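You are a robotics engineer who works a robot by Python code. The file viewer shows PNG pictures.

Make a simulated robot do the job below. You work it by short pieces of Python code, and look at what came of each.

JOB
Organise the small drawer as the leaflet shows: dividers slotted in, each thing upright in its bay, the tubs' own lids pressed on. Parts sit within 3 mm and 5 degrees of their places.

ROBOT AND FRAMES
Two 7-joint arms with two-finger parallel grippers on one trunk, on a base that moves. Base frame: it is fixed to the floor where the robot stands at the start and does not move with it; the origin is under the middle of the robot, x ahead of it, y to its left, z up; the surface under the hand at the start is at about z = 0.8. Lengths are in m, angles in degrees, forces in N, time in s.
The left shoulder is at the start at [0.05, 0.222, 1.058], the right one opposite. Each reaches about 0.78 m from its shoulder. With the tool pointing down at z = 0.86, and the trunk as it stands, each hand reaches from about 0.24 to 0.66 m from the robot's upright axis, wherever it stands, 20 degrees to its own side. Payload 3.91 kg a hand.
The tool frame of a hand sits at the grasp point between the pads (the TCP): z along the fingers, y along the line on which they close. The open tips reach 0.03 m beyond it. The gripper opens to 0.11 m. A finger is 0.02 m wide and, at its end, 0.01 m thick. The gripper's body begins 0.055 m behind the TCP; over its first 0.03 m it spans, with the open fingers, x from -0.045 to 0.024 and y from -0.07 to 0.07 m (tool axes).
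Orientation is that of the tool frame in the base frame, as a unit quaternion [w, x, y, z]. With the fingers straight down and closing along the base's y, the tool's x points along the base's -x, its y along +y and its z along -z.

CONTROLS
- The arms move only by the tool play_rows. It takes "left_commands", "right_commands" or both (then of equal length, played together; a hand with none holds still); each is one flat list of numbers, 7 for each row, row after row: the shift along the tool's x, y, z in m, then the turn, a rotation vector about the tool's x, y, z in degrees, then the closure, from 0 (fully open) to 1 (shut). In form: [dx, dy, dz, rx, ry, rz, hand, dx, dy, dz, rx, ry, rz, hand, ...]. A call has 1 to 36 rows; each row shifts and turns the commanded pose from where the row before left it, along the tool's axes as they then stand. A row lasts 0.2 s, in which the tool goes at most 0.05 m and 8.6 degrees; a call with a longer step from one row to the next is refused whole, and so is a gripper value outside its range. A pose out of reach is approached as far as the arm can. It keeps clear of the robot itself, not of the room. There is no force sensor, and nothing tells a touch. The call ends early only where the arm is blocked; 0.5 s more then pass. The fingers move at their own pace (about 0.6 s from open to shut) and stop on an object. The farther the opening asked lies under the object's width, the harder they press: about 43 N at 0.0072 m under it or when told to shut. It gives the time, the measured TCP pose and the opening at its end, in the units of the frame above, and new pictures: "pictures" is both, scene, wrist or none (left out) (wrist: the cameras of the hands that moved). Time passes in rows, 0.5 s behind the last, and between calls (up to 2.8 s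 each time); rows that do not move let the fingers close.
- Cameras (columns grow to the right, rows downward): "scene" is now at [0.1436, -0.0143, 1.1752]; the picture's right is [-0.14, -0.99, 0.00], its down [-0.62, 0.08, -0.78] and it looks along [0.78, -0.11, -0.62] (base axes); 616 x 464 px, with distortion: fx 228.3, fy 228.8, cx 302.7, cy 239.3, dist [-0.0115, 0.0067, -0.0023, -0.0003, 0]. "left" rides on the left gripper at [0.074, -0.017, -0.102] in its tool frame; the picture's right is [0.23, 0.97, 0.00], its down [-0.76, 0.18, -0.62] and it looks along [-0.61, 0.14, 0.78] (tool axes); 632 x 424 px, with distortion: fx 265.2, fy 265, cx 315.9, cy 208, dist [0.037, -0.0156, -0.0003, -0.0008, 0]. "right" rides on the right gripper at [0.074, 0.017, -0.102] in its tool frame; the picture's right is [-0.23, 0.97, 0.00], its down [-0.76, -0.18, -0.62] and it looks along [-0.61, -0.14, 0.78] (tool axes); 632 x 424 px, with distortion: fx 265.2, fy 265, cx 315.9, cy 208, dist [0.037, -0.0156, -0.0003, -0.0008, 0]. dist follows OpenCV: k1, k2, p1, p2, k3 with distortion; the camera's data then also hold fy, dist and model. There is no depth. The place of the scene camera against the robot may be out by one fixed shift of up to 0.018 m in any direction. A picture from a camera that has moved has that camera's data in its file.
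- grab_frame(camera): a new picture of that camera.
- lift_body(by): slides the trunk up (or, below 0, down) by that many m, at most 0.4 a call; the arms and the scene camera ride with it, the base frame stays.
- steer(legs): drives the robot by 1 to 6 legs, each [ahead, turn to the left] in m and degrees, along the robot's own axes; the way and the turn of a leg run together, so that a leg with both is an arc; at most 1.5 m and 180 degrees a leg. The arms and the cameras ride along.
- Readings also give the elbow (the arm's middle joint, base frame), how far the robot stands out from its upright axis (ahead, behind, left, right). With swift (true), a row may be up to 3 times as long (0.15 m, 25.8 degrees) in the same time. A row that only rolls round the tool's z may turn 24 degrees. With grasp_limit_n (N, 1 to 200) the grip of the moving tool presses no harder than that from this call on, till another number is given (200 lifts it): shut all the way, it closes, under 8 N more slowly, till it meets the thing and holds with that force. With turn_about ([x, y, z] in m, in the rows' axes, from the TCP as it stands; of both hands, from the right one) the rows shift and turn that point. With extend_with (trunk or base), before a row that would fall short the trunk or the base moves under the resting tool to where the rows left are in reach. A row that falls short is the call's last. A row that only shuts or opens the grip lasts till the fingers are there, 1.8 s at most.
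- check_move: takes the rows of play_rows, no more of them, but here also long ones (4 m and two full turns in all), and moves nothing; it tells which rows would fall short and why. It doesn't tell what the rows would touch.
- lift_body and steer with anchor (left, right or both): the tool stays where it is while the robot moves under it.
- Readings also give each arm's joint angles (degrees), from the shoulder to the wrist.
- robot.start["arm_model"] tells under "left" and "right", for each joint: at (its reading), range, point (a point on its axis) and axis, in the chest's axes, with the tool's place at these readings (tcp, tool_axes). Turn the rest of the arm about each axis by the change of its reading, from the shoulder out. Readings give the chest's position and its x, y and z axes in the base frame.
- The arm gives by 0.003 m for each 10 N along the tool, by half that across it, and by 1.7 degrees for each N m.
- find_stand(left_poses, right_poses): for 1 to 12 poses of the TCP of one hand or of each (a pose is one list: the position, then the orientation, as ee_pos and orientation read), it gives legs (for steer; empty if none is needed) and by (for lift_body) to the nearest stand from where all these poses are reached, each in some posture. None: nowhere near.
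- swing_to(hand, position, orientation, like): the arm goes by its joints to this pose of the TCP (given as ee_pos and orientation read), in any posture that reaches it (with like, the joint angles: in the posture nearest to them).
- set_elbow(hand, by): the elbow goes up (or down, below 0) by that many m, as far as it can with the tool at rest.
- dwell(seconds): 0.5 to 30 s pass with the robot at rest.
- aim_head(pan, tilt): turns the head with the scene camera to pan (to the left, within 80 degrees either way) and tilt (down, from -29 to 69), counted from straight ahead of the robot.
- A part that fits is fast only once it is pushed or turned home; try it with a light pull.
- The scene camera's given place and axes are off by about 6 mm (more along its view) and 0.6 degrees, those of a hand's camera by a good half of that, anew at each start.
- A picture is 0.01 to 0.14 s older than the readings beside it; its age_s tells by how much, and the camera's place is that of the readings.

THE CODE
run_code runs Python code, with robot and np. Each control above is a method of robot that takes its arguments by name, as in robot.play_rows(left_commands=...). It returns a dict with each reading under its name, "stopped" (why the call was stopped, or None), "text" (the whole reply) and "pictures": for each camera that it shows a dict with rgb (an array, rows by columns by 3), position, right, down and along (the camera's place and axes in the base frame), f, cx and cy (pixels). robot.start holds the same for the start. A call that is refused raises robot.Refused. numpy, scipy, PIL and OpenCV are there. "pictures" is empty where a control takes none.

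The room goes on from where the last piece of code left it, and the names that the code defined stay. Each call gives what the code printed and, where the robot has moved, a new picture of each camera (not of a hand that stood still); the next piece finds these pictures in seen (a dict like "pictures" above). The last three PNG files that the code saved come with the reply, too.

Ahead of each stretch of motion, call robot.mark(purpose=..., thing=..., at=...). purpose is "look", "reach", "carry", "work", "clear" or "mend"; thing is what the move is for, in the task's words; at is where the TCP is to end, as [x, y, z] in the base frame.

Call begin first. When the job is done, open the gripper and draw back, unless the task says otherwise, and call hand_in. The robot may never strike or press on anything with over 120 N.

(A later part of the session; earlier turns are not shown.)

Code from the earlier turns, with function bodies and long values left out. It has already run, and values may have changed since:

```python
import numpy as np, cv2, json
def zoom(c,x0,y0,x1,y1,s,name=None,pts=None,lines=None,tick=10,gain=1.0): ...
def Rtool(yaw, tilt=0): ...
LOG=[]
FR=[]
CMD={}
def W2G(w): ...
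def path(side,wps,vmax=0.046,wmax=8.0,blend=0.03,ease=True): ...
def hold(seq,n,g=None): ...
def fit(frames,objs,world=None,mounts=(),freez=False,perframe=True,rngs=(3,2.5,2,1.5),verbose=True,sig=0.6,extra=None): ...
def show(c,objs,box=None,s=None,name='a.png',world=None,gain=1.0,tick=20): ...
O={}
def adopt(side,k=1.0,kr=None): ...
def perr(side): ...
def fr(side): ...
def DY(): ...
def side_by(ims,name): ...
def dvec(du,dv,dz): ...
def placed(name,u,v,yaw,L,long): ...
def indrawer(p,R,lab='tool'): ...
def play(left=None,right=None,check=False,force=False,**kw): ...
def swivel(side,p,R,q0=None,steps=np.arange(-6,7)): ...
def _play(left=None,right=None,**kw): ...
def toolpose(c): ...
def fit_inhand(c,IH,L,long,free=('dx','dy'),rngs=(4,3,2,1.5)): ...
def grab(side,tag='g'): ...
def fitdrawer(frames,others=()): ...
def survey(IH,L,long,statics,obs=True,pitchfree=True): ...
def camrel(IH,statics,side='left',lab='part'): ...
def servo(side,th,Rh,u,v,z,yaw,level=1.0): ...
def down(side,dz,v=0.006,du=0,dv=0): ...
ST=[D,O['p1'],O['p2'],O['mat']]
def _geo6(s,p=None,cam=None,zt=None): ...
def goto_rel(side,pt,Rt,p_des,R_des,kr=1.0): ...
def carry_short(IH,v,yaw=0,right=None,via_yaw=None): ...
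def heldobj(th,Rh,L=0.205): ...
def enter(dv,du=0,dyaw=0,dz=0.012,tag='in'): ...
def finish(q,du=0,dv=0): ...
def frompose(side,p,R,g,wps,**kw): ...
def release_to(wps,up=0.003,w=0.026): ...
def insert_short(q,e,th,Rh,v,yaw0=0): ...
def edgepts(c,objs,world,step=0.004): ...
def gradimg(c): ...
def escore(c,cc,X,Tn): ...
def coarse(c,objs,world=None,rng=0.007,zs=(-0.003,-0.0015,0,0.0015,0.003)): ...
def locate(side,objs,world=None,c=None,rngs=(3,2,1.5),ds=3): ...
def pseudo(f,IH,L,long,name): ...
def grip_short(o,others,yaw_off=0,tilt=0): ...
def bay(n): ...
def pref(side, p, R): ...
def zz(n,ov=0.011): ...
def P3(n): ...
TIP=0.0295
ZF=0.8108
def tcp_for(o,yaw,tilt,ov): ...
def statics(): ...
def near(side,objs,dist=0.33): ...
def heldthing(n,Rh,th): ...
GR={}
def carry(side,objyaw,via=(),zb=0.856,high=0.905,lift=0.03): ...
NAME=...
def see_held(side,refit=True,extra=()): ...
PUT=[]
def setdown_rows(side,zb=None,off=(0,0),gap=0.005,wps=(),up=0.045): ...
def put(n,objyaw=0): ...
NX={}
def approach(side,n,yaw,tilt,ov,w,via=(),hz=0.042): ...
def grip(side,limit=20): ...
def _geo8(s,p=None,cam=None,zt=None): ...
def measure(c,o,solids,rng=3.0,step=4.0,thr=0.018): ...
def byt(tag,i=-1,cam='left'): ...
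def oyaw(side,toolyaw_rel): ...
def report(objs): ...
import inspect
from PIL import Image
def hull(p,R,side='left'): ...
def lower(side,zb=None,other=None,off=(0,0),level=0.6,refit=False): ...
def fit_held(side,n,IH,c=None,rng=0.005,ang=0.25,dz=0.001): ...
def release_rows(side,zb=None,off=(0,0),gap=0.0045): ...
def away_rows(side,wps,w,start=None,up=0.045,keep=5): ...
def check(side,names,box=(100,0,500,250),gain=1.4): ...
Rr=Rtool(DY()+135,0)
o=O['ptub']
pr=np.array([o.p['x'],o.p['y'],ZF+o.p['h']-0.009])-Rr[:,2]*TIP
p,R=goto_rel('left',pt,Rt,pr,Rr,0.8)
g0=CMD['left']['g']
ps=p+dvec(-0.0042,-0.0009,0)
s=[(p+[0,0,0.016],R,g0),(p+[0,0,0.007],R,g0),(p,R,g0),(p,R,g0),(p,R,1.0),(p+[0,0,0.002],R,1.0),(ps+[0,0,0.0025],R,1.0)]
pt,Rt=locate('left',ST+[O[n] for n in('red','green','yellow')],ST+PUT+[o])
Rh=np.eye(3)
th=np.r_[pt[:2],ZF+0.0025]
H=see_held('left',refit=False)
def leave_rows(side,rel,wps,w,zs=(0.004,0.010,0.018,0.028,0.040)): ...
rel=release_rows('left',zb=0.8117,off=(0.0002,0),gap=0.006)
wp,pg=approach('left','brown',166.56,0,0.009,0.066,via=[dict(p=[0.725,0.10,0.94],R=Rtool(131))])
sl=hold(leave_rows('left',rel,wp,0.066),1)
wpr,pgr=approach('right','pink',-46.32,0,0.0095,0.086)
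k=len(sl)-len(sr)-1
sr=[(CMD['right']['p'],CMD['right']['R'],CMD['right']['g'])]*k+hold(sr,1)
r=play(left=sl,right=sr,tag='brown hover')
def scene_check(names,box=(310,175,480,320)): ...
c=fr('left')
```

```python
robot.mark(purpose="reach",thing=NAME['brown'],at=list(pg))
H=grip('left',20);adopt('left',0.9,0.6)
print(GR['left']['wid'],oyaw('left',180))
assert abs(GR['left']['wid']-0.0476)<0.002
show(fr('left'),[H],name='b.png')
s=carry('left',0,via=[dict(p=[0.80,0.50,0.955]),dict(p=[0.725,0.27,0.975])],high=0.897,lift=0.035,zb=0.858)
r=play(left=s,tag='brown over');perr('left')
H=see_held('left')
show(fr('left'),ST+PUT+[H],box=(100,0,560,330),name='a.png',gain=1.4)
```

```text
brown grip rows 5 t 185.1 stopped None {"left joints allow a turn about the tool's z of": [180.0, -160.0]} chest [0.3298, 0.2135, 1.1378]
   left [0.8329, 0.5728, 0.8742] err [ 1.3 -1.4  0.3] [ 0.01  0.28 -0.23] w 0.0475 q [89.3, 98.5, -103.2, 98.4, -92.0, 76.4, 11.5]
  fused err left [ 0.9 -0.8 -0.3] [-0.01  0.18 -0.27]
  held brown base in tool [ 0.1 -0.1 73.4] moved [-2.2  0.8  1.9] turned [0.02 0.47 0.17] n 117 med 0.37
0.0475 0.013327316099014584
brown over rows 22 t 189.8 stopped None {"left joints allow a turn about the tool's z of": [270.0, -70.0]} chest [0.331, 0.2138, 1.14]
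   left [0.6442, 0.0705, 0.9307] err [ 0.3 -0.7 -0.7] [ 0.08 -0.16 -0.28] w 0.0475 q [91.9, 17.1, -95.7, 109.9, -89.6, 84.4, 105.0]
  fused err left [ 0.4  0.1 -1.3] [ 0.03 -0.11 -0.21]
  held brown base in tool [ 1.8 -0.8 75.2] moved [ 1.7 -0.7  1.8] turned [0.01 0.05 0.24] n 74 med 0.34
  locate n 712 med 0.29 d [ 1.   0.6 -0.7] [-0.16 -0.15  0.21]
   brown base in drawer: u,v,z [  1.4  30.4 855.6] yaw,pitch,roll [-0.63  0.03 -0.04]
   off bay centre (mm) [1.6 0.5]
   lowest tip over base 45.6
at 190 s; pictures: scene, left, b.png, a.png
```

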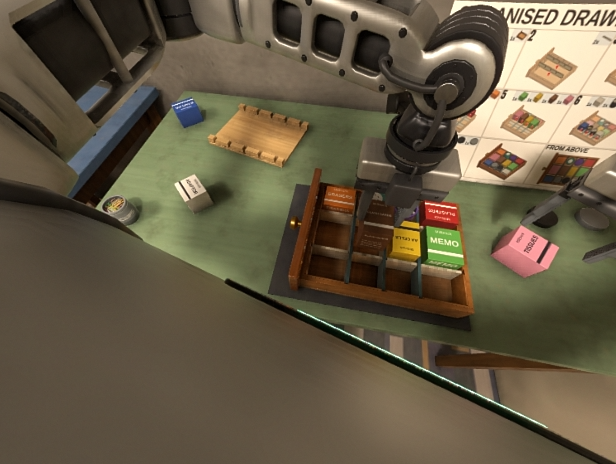

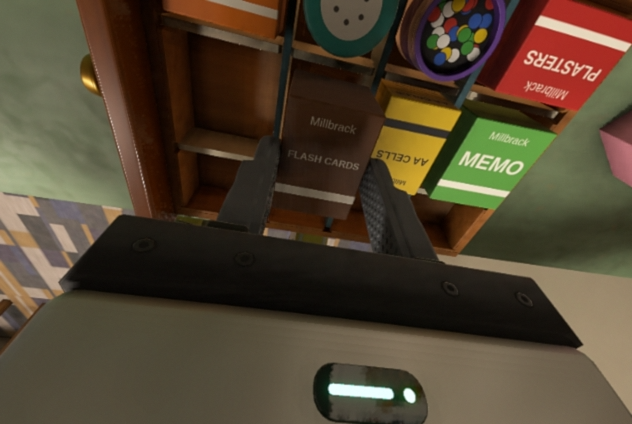

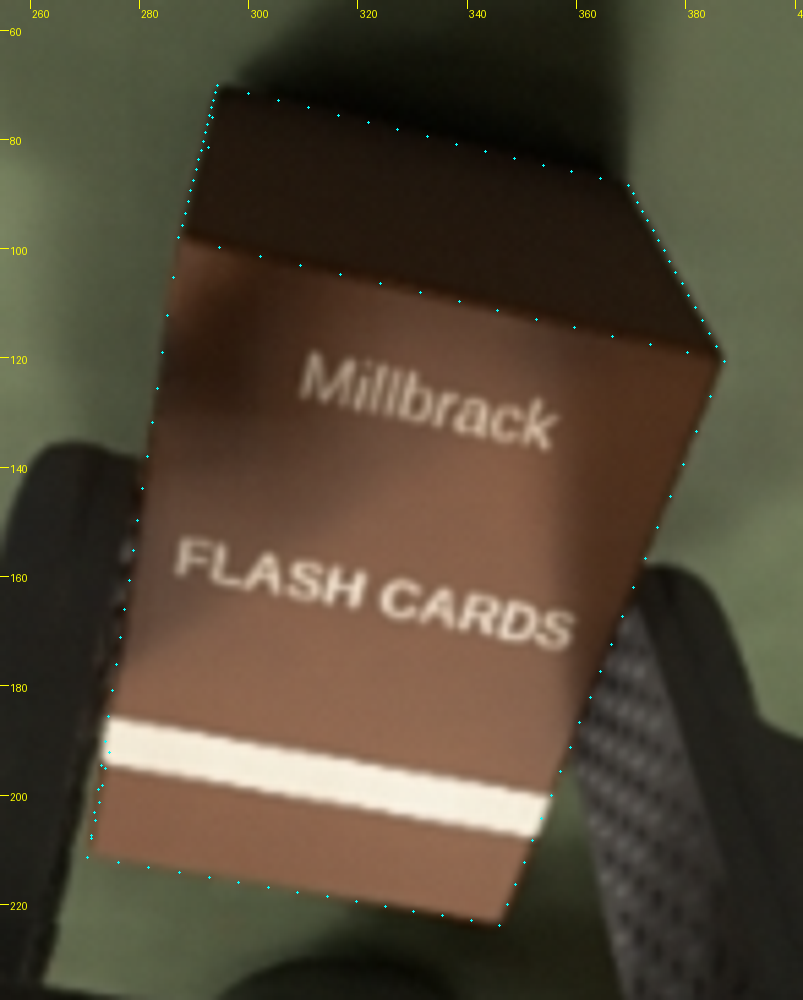

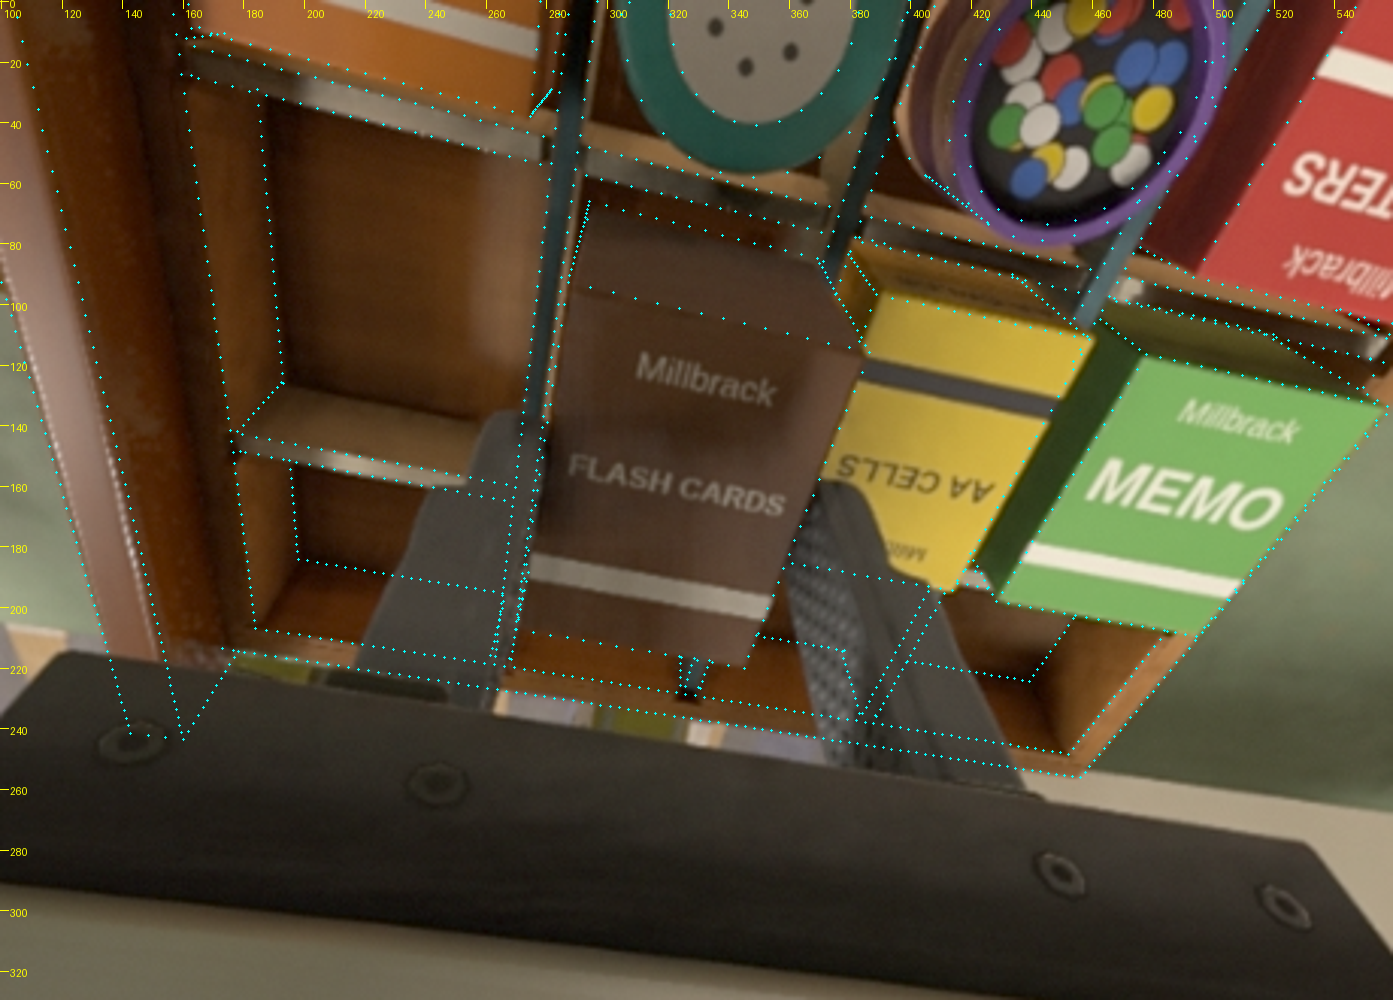

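```python
import cv2
def slip(ca,cb,box):
    def pre(c):
        g=cv2.cvtColor(c['rgb'],cv2.COLOR_RGB2GRAY).astype(np.float32);g=np.log(g+8);g=g-cv2.GaussianBlur(g,(0,0),4);return cv2.resize(g,None,fx=4,fy=4,interpolation=cv2.INTER_CUBIC)
    A,B=pre(ca),pre(cb);x0,y0,x1,y1=[4*v for v in box];m=32
    R_=cv2.matchTemplate(B[y0-m:y1+m,x0-m:x1+m],A[y0:y1,x0:x1],cv2.TM_CCOEFF_NORMED);_,mx,_,l=cv2.minMaxLoc(R_);return (l[0]-m)/4,(l[1]-m)/4,round(mx,2)
a,b=byt('brown grip'),byt('brown over')
print(slip(a,b,(305,115,360,140)),slip(a,b,(285,150,362,178)),slip(a,b,(270,180,356,212)),'finger',slip(a,b,(362,160,400,230)))
side_by([zoom(a,260,50,410,240,4.5),zoom(b,260,50,410,240,4.5,gain=1.8)]).save('a.png') if False else None
I=Image.new('RGB',(1360,860));I.paste(zoom(a,260,50,410,240,4.5),(0,0));I.paste(zoom(b,260,50,410,240,4.5,gain=2.0),(680,0));I.save('a.png')
```

```text
(-0.25, -3.0, 0.9) (-0.25, -3.5, 0.89) (0.0, -3.75, 0.86) finger (-0.25, -0.25, 0.75)
at 190 s; pictures: a.png
```

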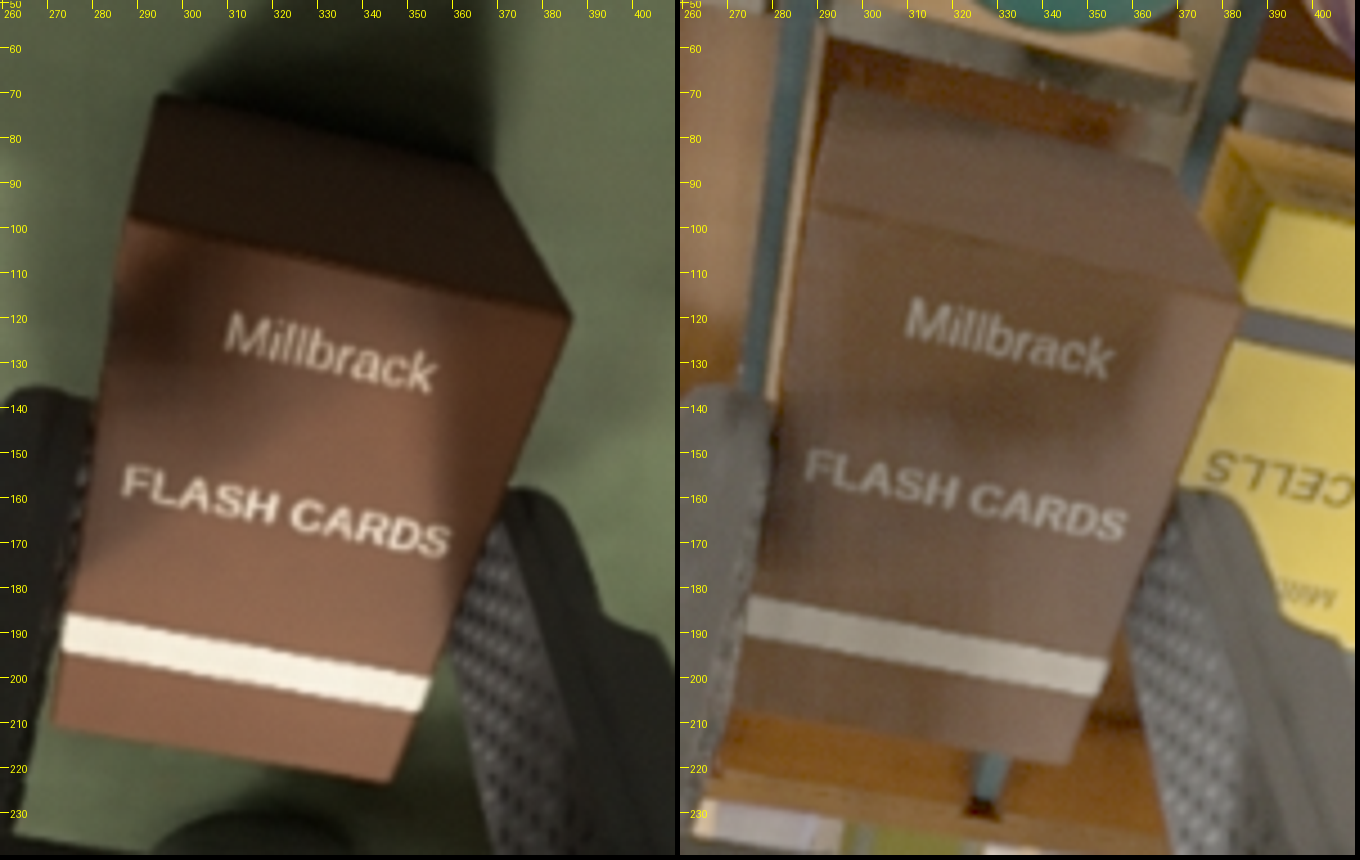

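```python
c2=grab('left');print('since',slip(b,c2,(285,150,362,178)))
# pose change from three tracked patches on the top face plus the edge fit
c=fr('left');c['d']=np.zeros(6);pt,Rt=toolpose(c);g=GR['left']
IH0=(g['IH'][0],np.array([0.0001,-0.0001,0.0734+0.0032]))
IH,H=fit_held('left','brown',IH0,rng=0.001,ang=1.0,dz=0.0015);g['IH']=IH
H=see_held('left',refit=False)
show(fr('left'),[H],name='a.png',gain=2.0)
```

```text
since (0.0, 0.0, 0.99)
  held brown base in tool [ 0.6 -0.3 76.7] moved [ 0.5 -0.2  0.1] turned [-0.21  0.35 -0.47] n 74 med 0.33
  locate n 712 med 0.29 d [ 1.   0.6 -0.7] [-0.16 -0.15  0.21]
   brown base in drawer: u,v,z [  0.1  29.9 854. ] yaw,pitch,roll [-0.16 -0.32 -0.25]
   off bay centre (mm) [0.3 0.1]
   lowest tip over base 47.1
at 190 s; pictures: a.png
```

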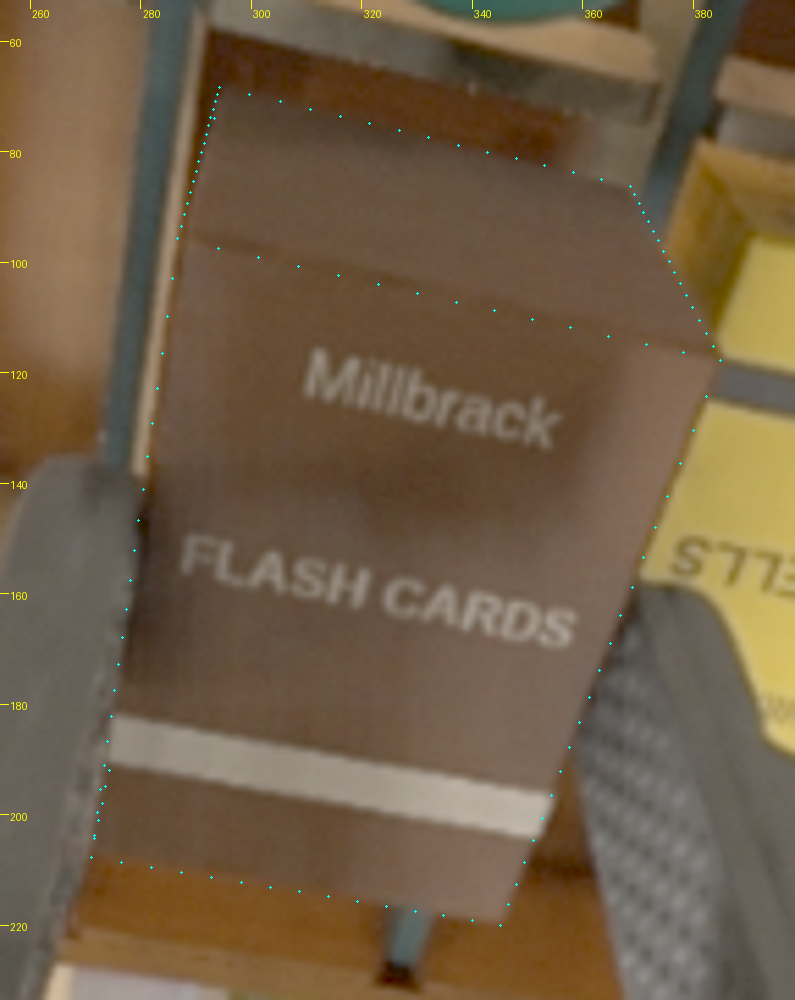

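```python
g=GR['left'];u,v=bay('brown')
p,R=servo('left',g['th'],g['Rh'],u,v+0.0005,ZF+0.003,0,0.5);p0=CMD['left']['p']
s=path('left',[dict(p=np.r_[p[:2],p0[2]-0.005],R=R,v=0.005),dict(p=p+[0,0,0.008],v=0.012),dict(p=p,v=0.008)],ease=False)
r=play(left=s,tag='brown low',grasp_limit_n=28)
print(slip(b,fr('left'),(285,150,362,178)))
H=see_held('left',refit=False)
show(fr('left'),ST+PUT+[H],box=(100,0,560,330),name='a.png',gain=1.6)
```

```text
brown low rows 5 t 191.1 stopped None {"left joints allow a turn about the tool's z of": [270.0, -70.0]} chest [0.3305, 0.2137, 1.1338]
   left [0.6459, 0.069, 0.8906] err [ 2.1 -2.4 -0.6] [ 0.06 -0.07  0.13] w 0.0475 q [89.7, 16.3, -100.2, 108.7, -93.2, 80.3, 105.5]
(0.0, 0.0, 0.98)
  locate n 672 med 0.31 d [ 0.1 -0.6  1.4] [-0.1  -0.27  0.11]
   brown base in drawer: u,v,z [  1.1  29.5 813.2] yaw,pitch,roll [ 0.33 -0.32 -0.03]
   off bay centre (mm) [ 1.2 -0.3]
   lowest tip over base 47.1
at 191 s; pictures: scene, left, a.png
```

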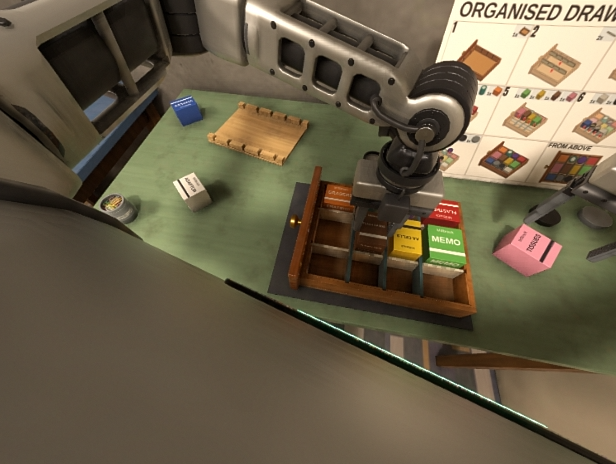

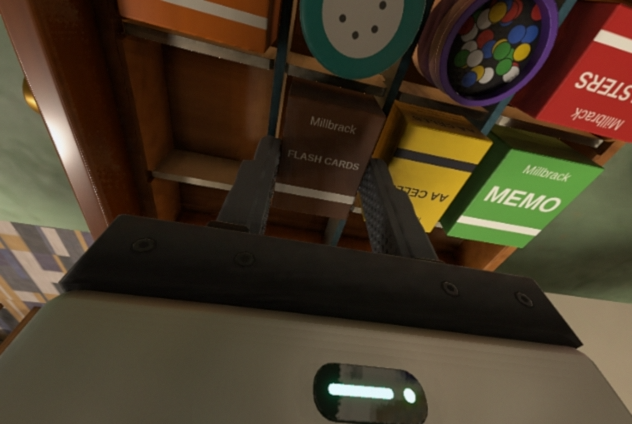

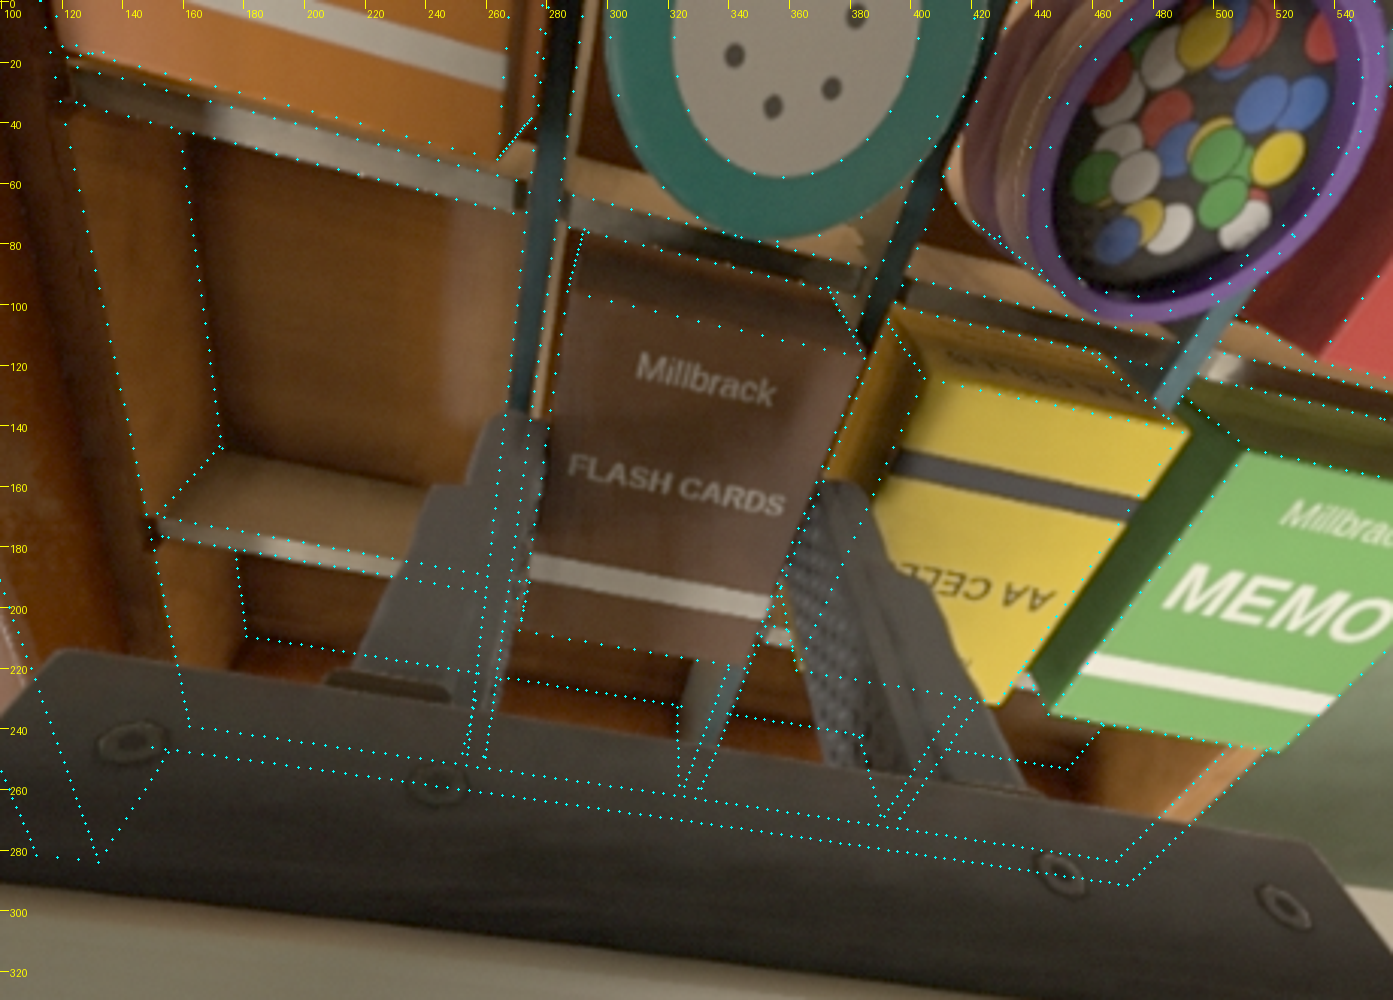

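```python
rel=release_rows('left',off=(0,0.0005),gap=0.0045)
wp,pg=approach('left','white',126.35,0,0.008,0.078,via=[dict(p=[0.70,0.19,0.94],R=Rtool(152))])
sl=hold(leave_rows('left',rel,wp,0.078),1);print(len(sl))
robot.mark(purpose="clear",thing=NAME['brown'],at=list(sl[-1][0]))
r=play(left=sl,tag='white hover');put('brown',0);perr('left')
scene_check(['red','ptub','teal','orange','green','yellow','brown'])
c=grab('right');print([k for k in c]); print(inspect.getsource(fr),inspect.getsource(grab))
```

```text
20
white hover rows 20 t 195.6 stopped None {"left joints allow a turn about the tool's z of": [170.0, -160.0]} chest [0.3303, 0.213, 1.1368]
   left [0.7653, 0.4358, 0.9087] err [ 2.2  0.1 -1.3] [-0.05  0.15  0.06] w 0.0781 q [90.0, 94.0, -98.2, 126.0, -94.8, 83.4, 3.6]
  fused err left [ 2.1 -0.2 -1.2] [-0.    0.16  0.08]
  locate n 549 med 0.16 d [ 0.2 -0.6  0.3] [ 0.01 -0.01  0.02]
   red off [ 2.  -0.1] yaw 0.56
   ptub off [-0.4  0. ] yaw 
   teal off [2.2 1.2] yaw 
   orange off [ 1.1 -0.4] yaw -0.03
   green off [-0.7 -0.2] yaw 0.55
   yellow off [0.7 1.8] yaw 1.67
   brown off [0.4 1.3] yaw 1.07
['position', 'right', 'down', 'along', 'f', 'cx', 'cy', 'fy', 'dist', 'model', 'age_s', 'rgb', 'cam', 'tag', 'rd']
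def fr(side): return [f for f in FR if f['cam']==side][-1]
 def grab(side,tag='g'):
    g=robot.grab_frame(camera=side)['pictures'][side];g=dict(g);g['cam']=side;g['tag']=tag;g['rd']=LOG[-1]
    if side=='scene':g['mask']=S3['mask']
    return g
at 196 s; pictures: scene, left, b.png
```

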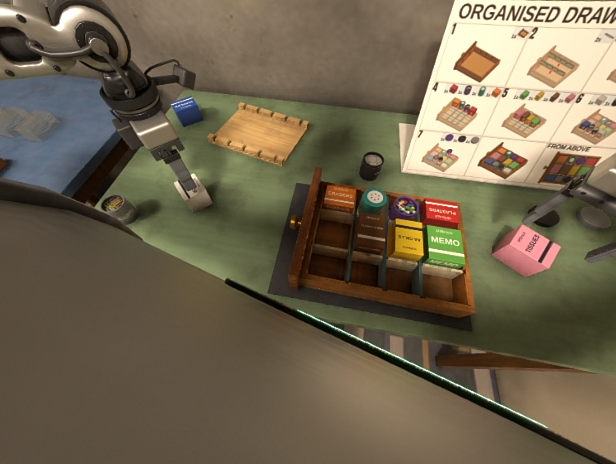

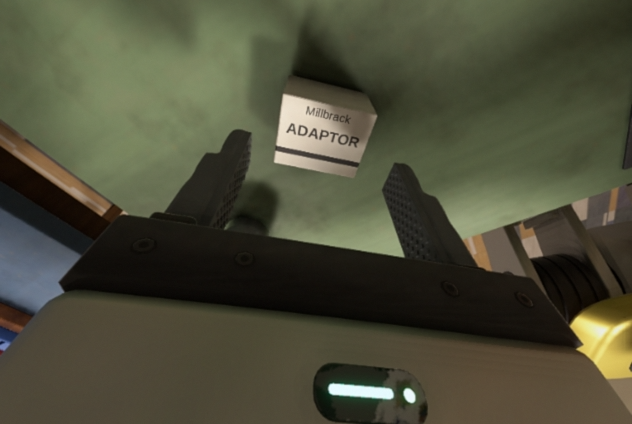

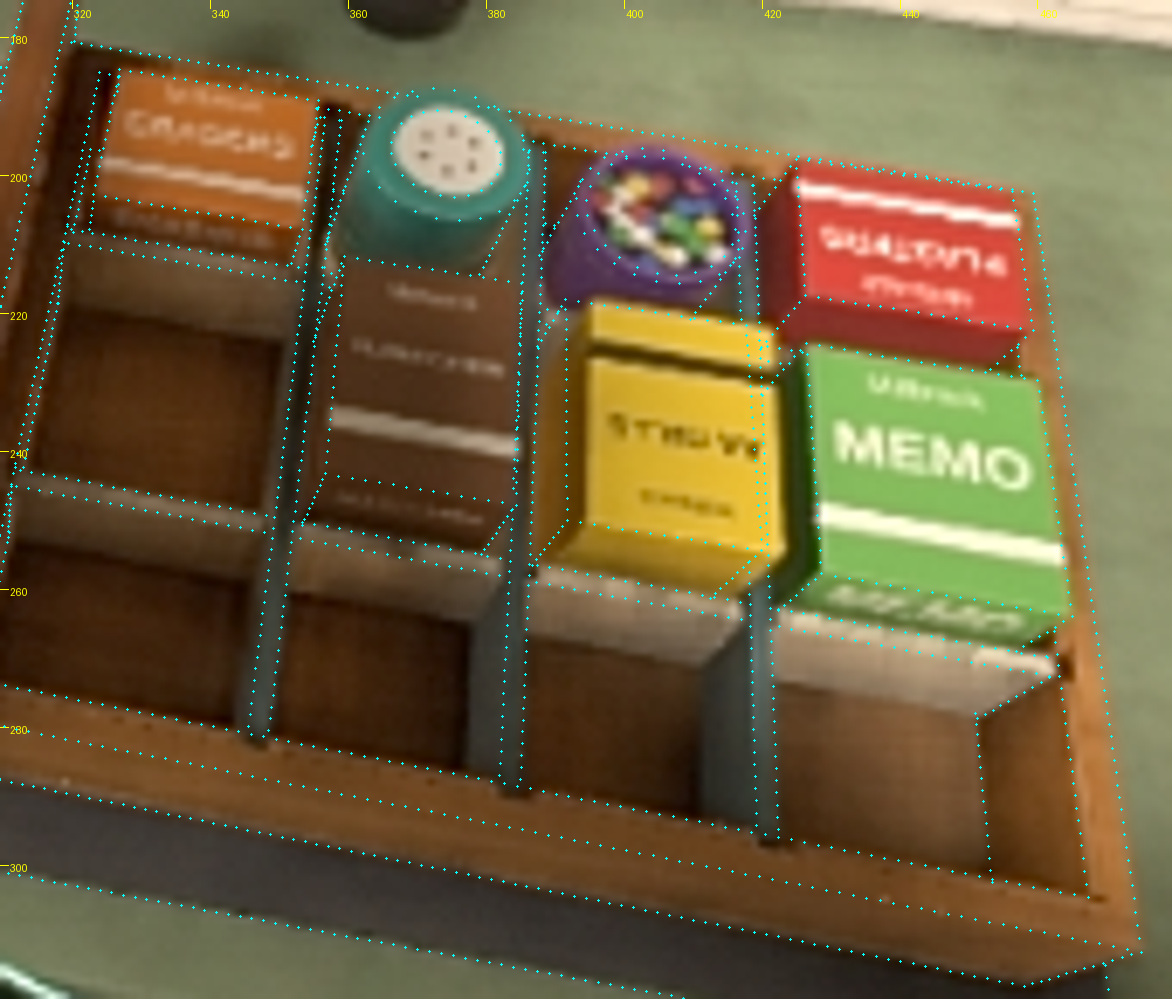

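```python
c=grab('right','pink hover');FR.append(c)
locate('right',[O['pink']],statics())
NX['right']['ov']=0.0065
robot.mark(purpose="reach",thing=NAME['pink'],at=list(tcp_for(O['pink'],-46.32,0,0.0065)[0]))
H=grip('right',22);adopt('right',0.9,0.6)
print(GR['right']['wid'],oyaw('right',-90),'overlap',O['pink'].p['h']-(GR['right']['IH'][1][2]-TIP))
show(fr('right'),[H],name='a.png')
```

```text
locate n 124 med 0.16 d [-0.6  0.2 -0.1] [ 0.06 -0.06  0.05]
pink grip rows 5 t 197.6 stopped None {"right joints allow a turn about the tool's z of": [280.0, -50.0]} chest [0.3301, 0.2131, 1.1368]
   right [0.6191, -0.2235, 0.8694] err [-2.2  0.4  1.9] [ 0.08 -0.27  0.08] w 0.067 q [94.1, 54.8, -110.2, 100.1, -90.8, 72.9, -113.6]
  fused err right [-1.8  0.4  1.4] [ 0.11 -0.32  0.02]
  held pink base in tool [-0.1  0.2 68.1] moved [-1.5  4.2  1.1] turned [-0.01 -0.03  0.08] n 138 med 0.13
0.067 -90.12309111904311 overlap 0.007464496461310005
at 198 s; pictures: scene, right, a.png
```

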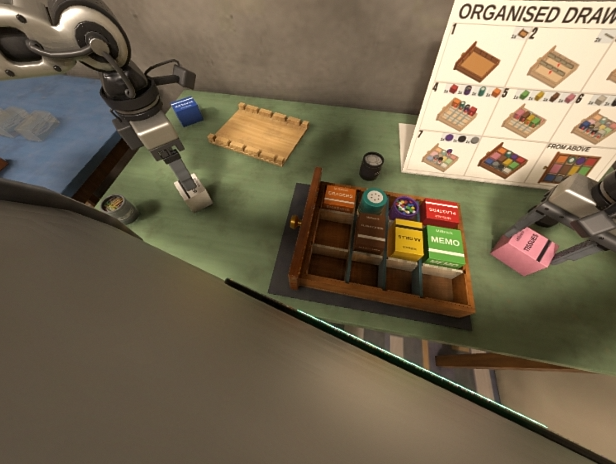

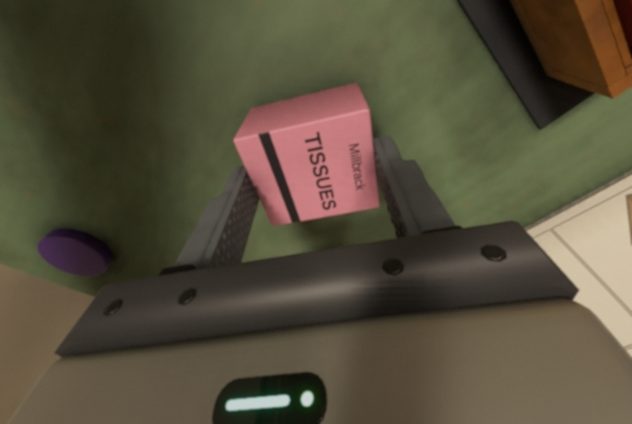

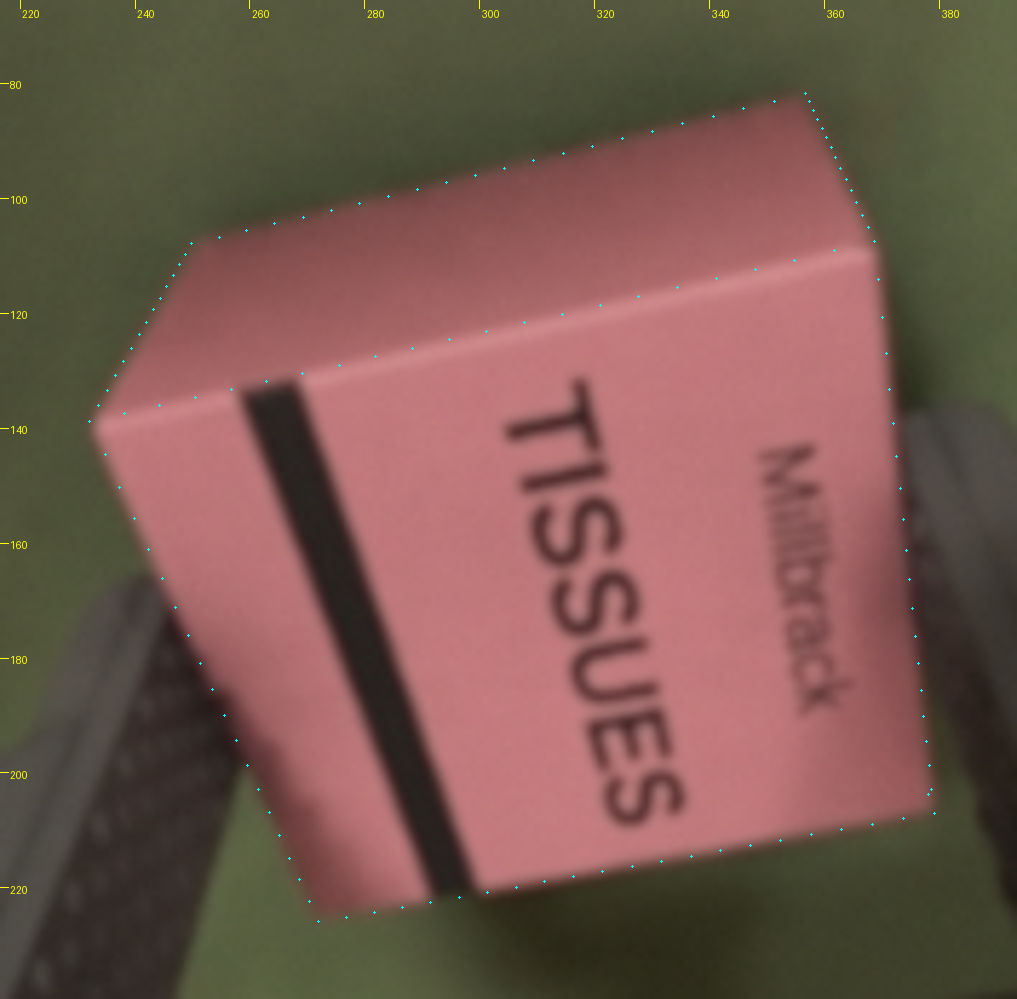

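```python
s=carry('right',-90,via=[dict(p=[0.622,-0.19,0.955],R=Rtool(-53))],high=0.89,lift=0.04,zb=0.858);print(len(s))
r=play(right=s,tag='pink over');perr('right')
print(slip(byt('pink grip',cam='right'),fr('right'),(298,128,345,215)))
H=see_held('right',refit=False)
show(fr('right'),ST+PUT+[H],box=(100,0,560,330),name='a.png',gain=1.4)
```

```text
19
pink over rows 19 t 201.5 stopped None {"right joints allow a turn about the tool's z of": [200.0, -160.0]} chest [0.3303, 0.2131, 1.1365]
   right [0.6573, 0.1382, 0.9273] err [-0.2  0.9  1.2] [0.22 0.27 0.04] w 0.067 q [100.7, 1.2, -103.5, 100.5, -81.3, 75.5, -5.9]
  fused err right [-0.   0.7  1. ] [0.13 0.3  0.02]
(0.0, 0.0, 0.99)
  locate n 301 med 0.31 d [-1.   0.2  0.8] [ 0.02 -0.06 -0.11]
   pink base in drawer: u,v,z [ -1.9  96.8 858.4] yaw,pitch,roll [-89.95   0.01  -0.43]
   off bay centre (mm) [-1.7 -0.1]
   lowest tip over base 38.4
at 202 s; pictures: scene, right, a.png
```

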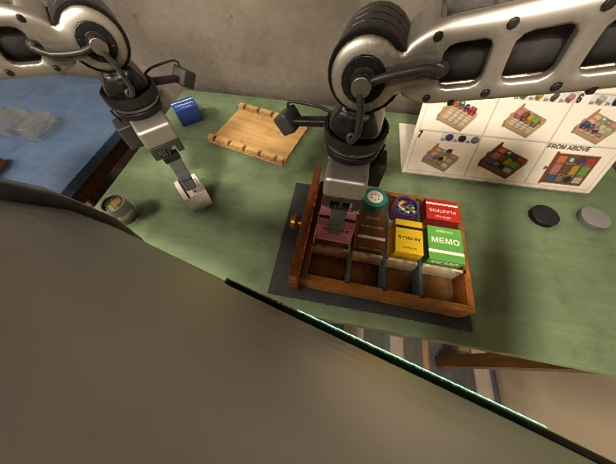

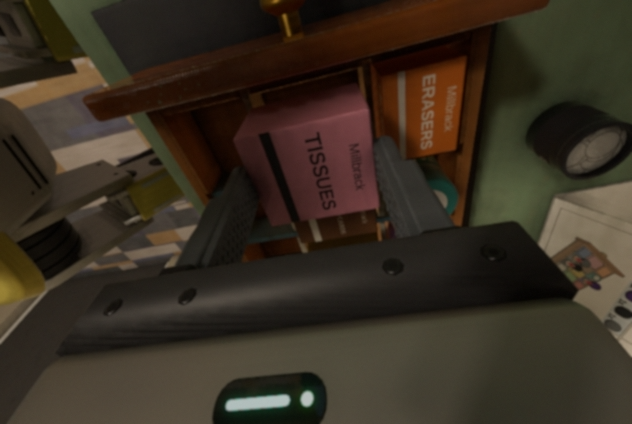

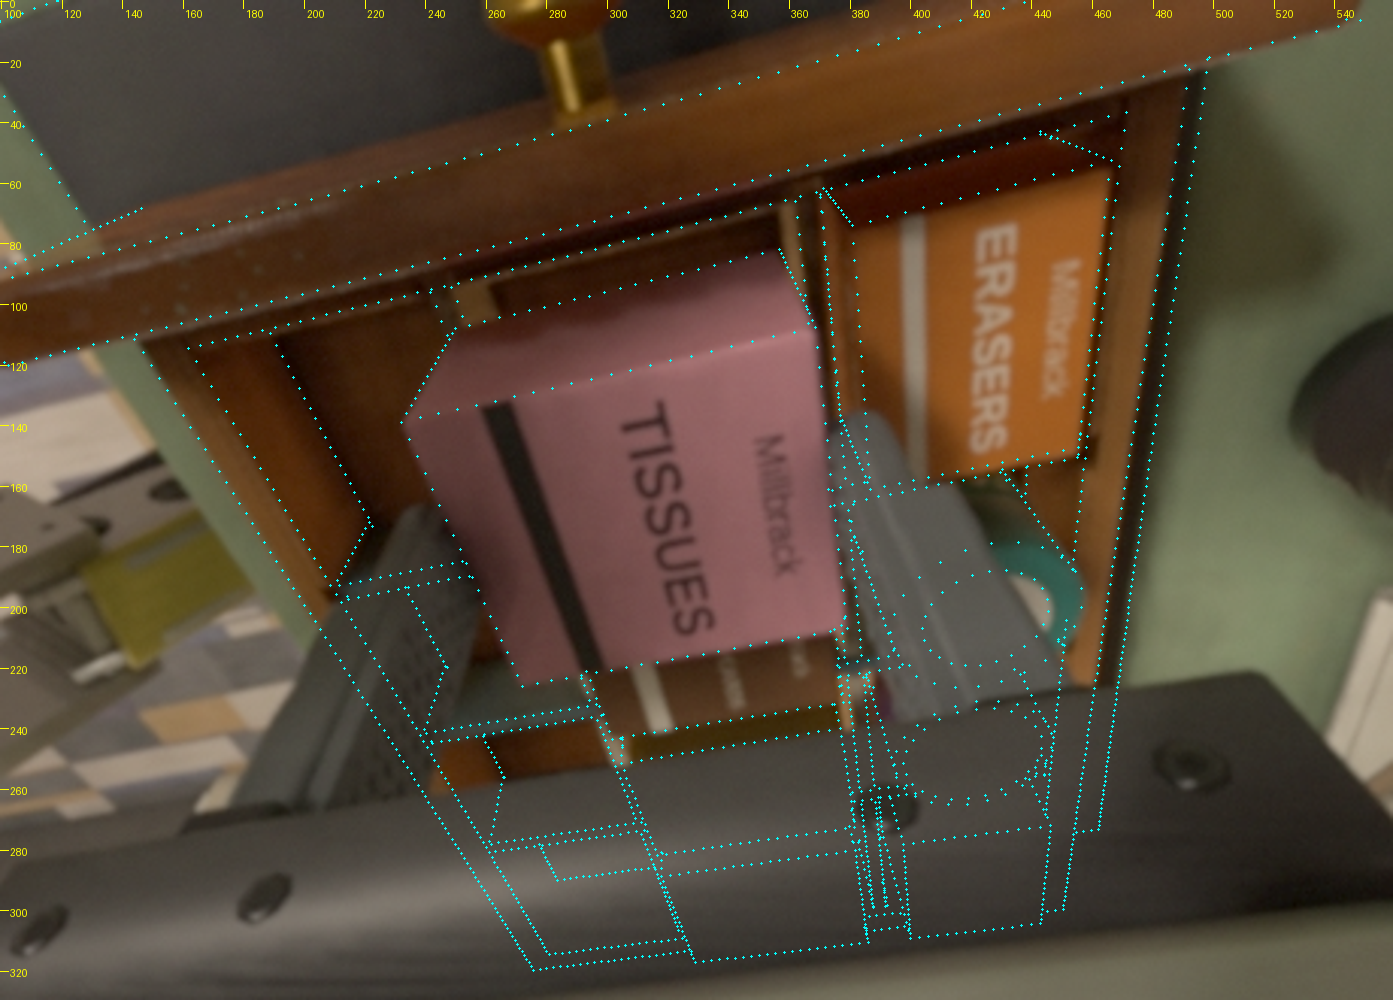

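```python
def sizefit(n,fs,free=('h',)):
    o=O[n];o.fixed=set(o.p)-{'x','y','yaw'}-set(free)
    fit(fs,[o],perframe=False,rngs=(2,1.5),verbose=True);o.fixed=set(o.p)-{'x','y','yaw'};report([o])
fs=[byt('brown over'),byt('brown low'),fr('right')]
for c in fs[:2]: c['world']=ST+[o for o in PUT if o.name!='brown']
fs[2]['world']=ST+PUT+[H]
sizefit('orange',fs);sizefit('teal',fs[:2],('h','ri'));sizefit('ptub',fs[:2]);sizefit('yellow',fs[:2]+[byt('red hover'),byt('ptub hover2')],('h','lx','ly'))
H=lower('right',zb=ZF+0.0065,off=(-0.0005,0))
show(fr('right'),ST+PUT+[H],box=(100,0,560,330),name='a.png',gain=1.6)
```

```text
orange x=726.7(0.1) y=121.1(0.1) yaw=-102.86(0.19) h=44.2(0.2) n 187 med 0.22
   orange off [-0.3 -0.6] yaw -0.52
teal x=713.2(0.2) y=56.7(0.1) h=58.1(0.8) ri=15.1(0.1) n 83 med 0.16
   teal off [0.2 0.7] yaw 
ptub x=698.8(0.1) y=-4.2(0.2) h=48.5(0.3) n 133 med 0.16
   ptub off [-0.8 -0.8] yaw 
yellow x=630.2(0.6) y=11.9(0.2) yaw=167.99(0.26) lx=67.9(1.1) ly=47.2(0.3) h=52.3(0.4) n 144 med 0.13
   yellow off [-0.2  0.2] yaw 0.33
pink low rows 4 t 202.6 stopped None {"right joints allow a turn about the tool's z of": [180.0, -160.0]} chest [0.3303, 0.213, 1.1373]
   right [0.6581, 0.1365, 0.8861] err [-0.3 -0.7  1.1] [0.17 0.29 0.09] w 0.067 q [97.2, 0.1, -108.3, 99.7, -85.8, 71.1, -5.0]
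  locate n 299 med 0.34 d [-0.7  0.3  0.6] [ 0.11 -0.06 -0.12]
   pink base in drawer: u,v,z [ -0.2  95.7 817.7] yaw,pitch,roll [-89.95   0.23  -0.11]
   off bay centre (mm) [-0.1 -1.2]
   lowest tip over base 38.6
at 203 s; pictures: scene, right, a.png
```

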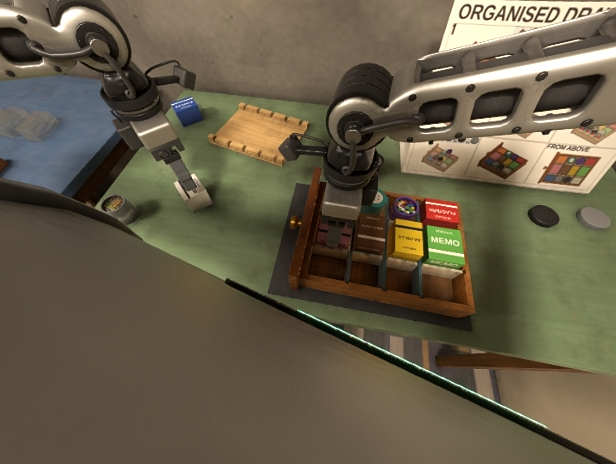

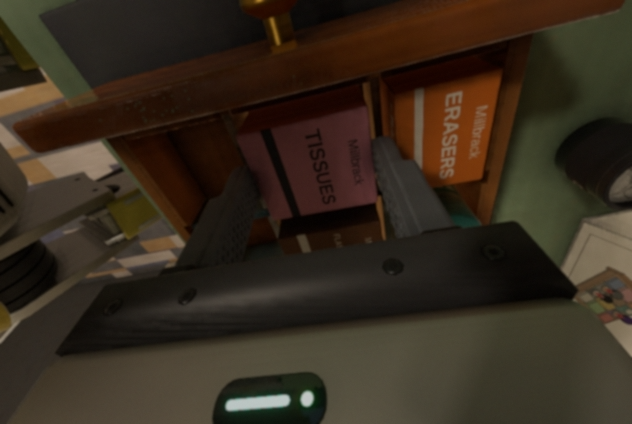

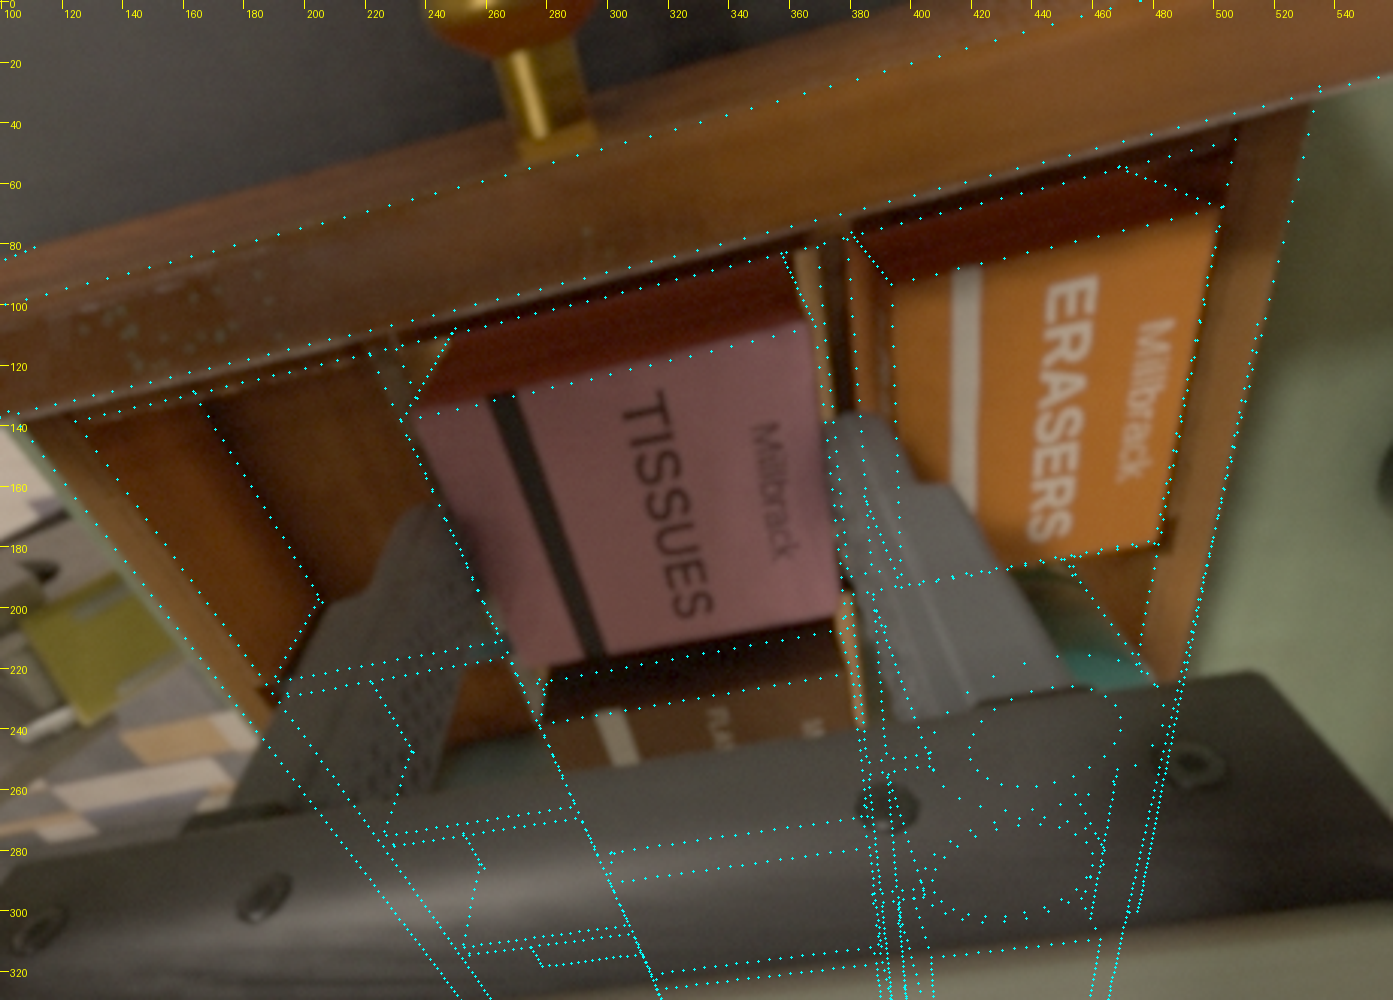

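```python
a,b=byt('pink over',cam='right'),fr('right')
print(slip(a,b,(300,128,325,160)),slip(a,b,(315,180,340,215)),slip(a,b,(345,140,368,195)),'fingers',slip(a,b,(375,135,420,175)),slip(a,b,(215,165,250,215)))
g=GR['right'];IHo=g['IH']
IH,H=fit_held('right','pink',(IHo[0],IHo[1]+[0,0,0.005]),rng=0.002,ang=1.5,dz=0.003);g['IH']=IH
H=see_held('right',refit=False)
I=Image.new('RGB',(1500,800));I.paste(zoom(a,210,60,400,250,3.9,gain=1.5),(0,0));I.paste(show(b,[H],box=(210,60,400,250),s=3.9,name=None,gain=1.8),(750,0));I.save('a.png')
print({k:v for k,v in LOG[-1].items() if k not in('pictures',)}.get('text'))
```

```text
(0.0, -4.0, 0.98) (-0.25, -5.25, 0.95) (-1.25, -4.5, 0.92) fingers (4.0, -8.0, 0.2) (-3.0, 7.0, 0.48)
  held pink base in tool [ 0.9  0.4 72.7] moved [ 1.   0.2 -0.4] turned [-0.13  1.5   0.01] n 109 med 0.12
  locate n 302 med 0.34 d [-0.7  0.3  0.6] [ 0.11 -0.06 -0.12]
   pink base in drawer: u,v,z [ -0.1  96.7 813.1] yaw,pitch,roll [-89.96   1.73   0.01]
   off bay centre (mm) [ 0.1 -0.2]
   lowest tip over base 43.2
None
at 203 s; pictures: a.png
```

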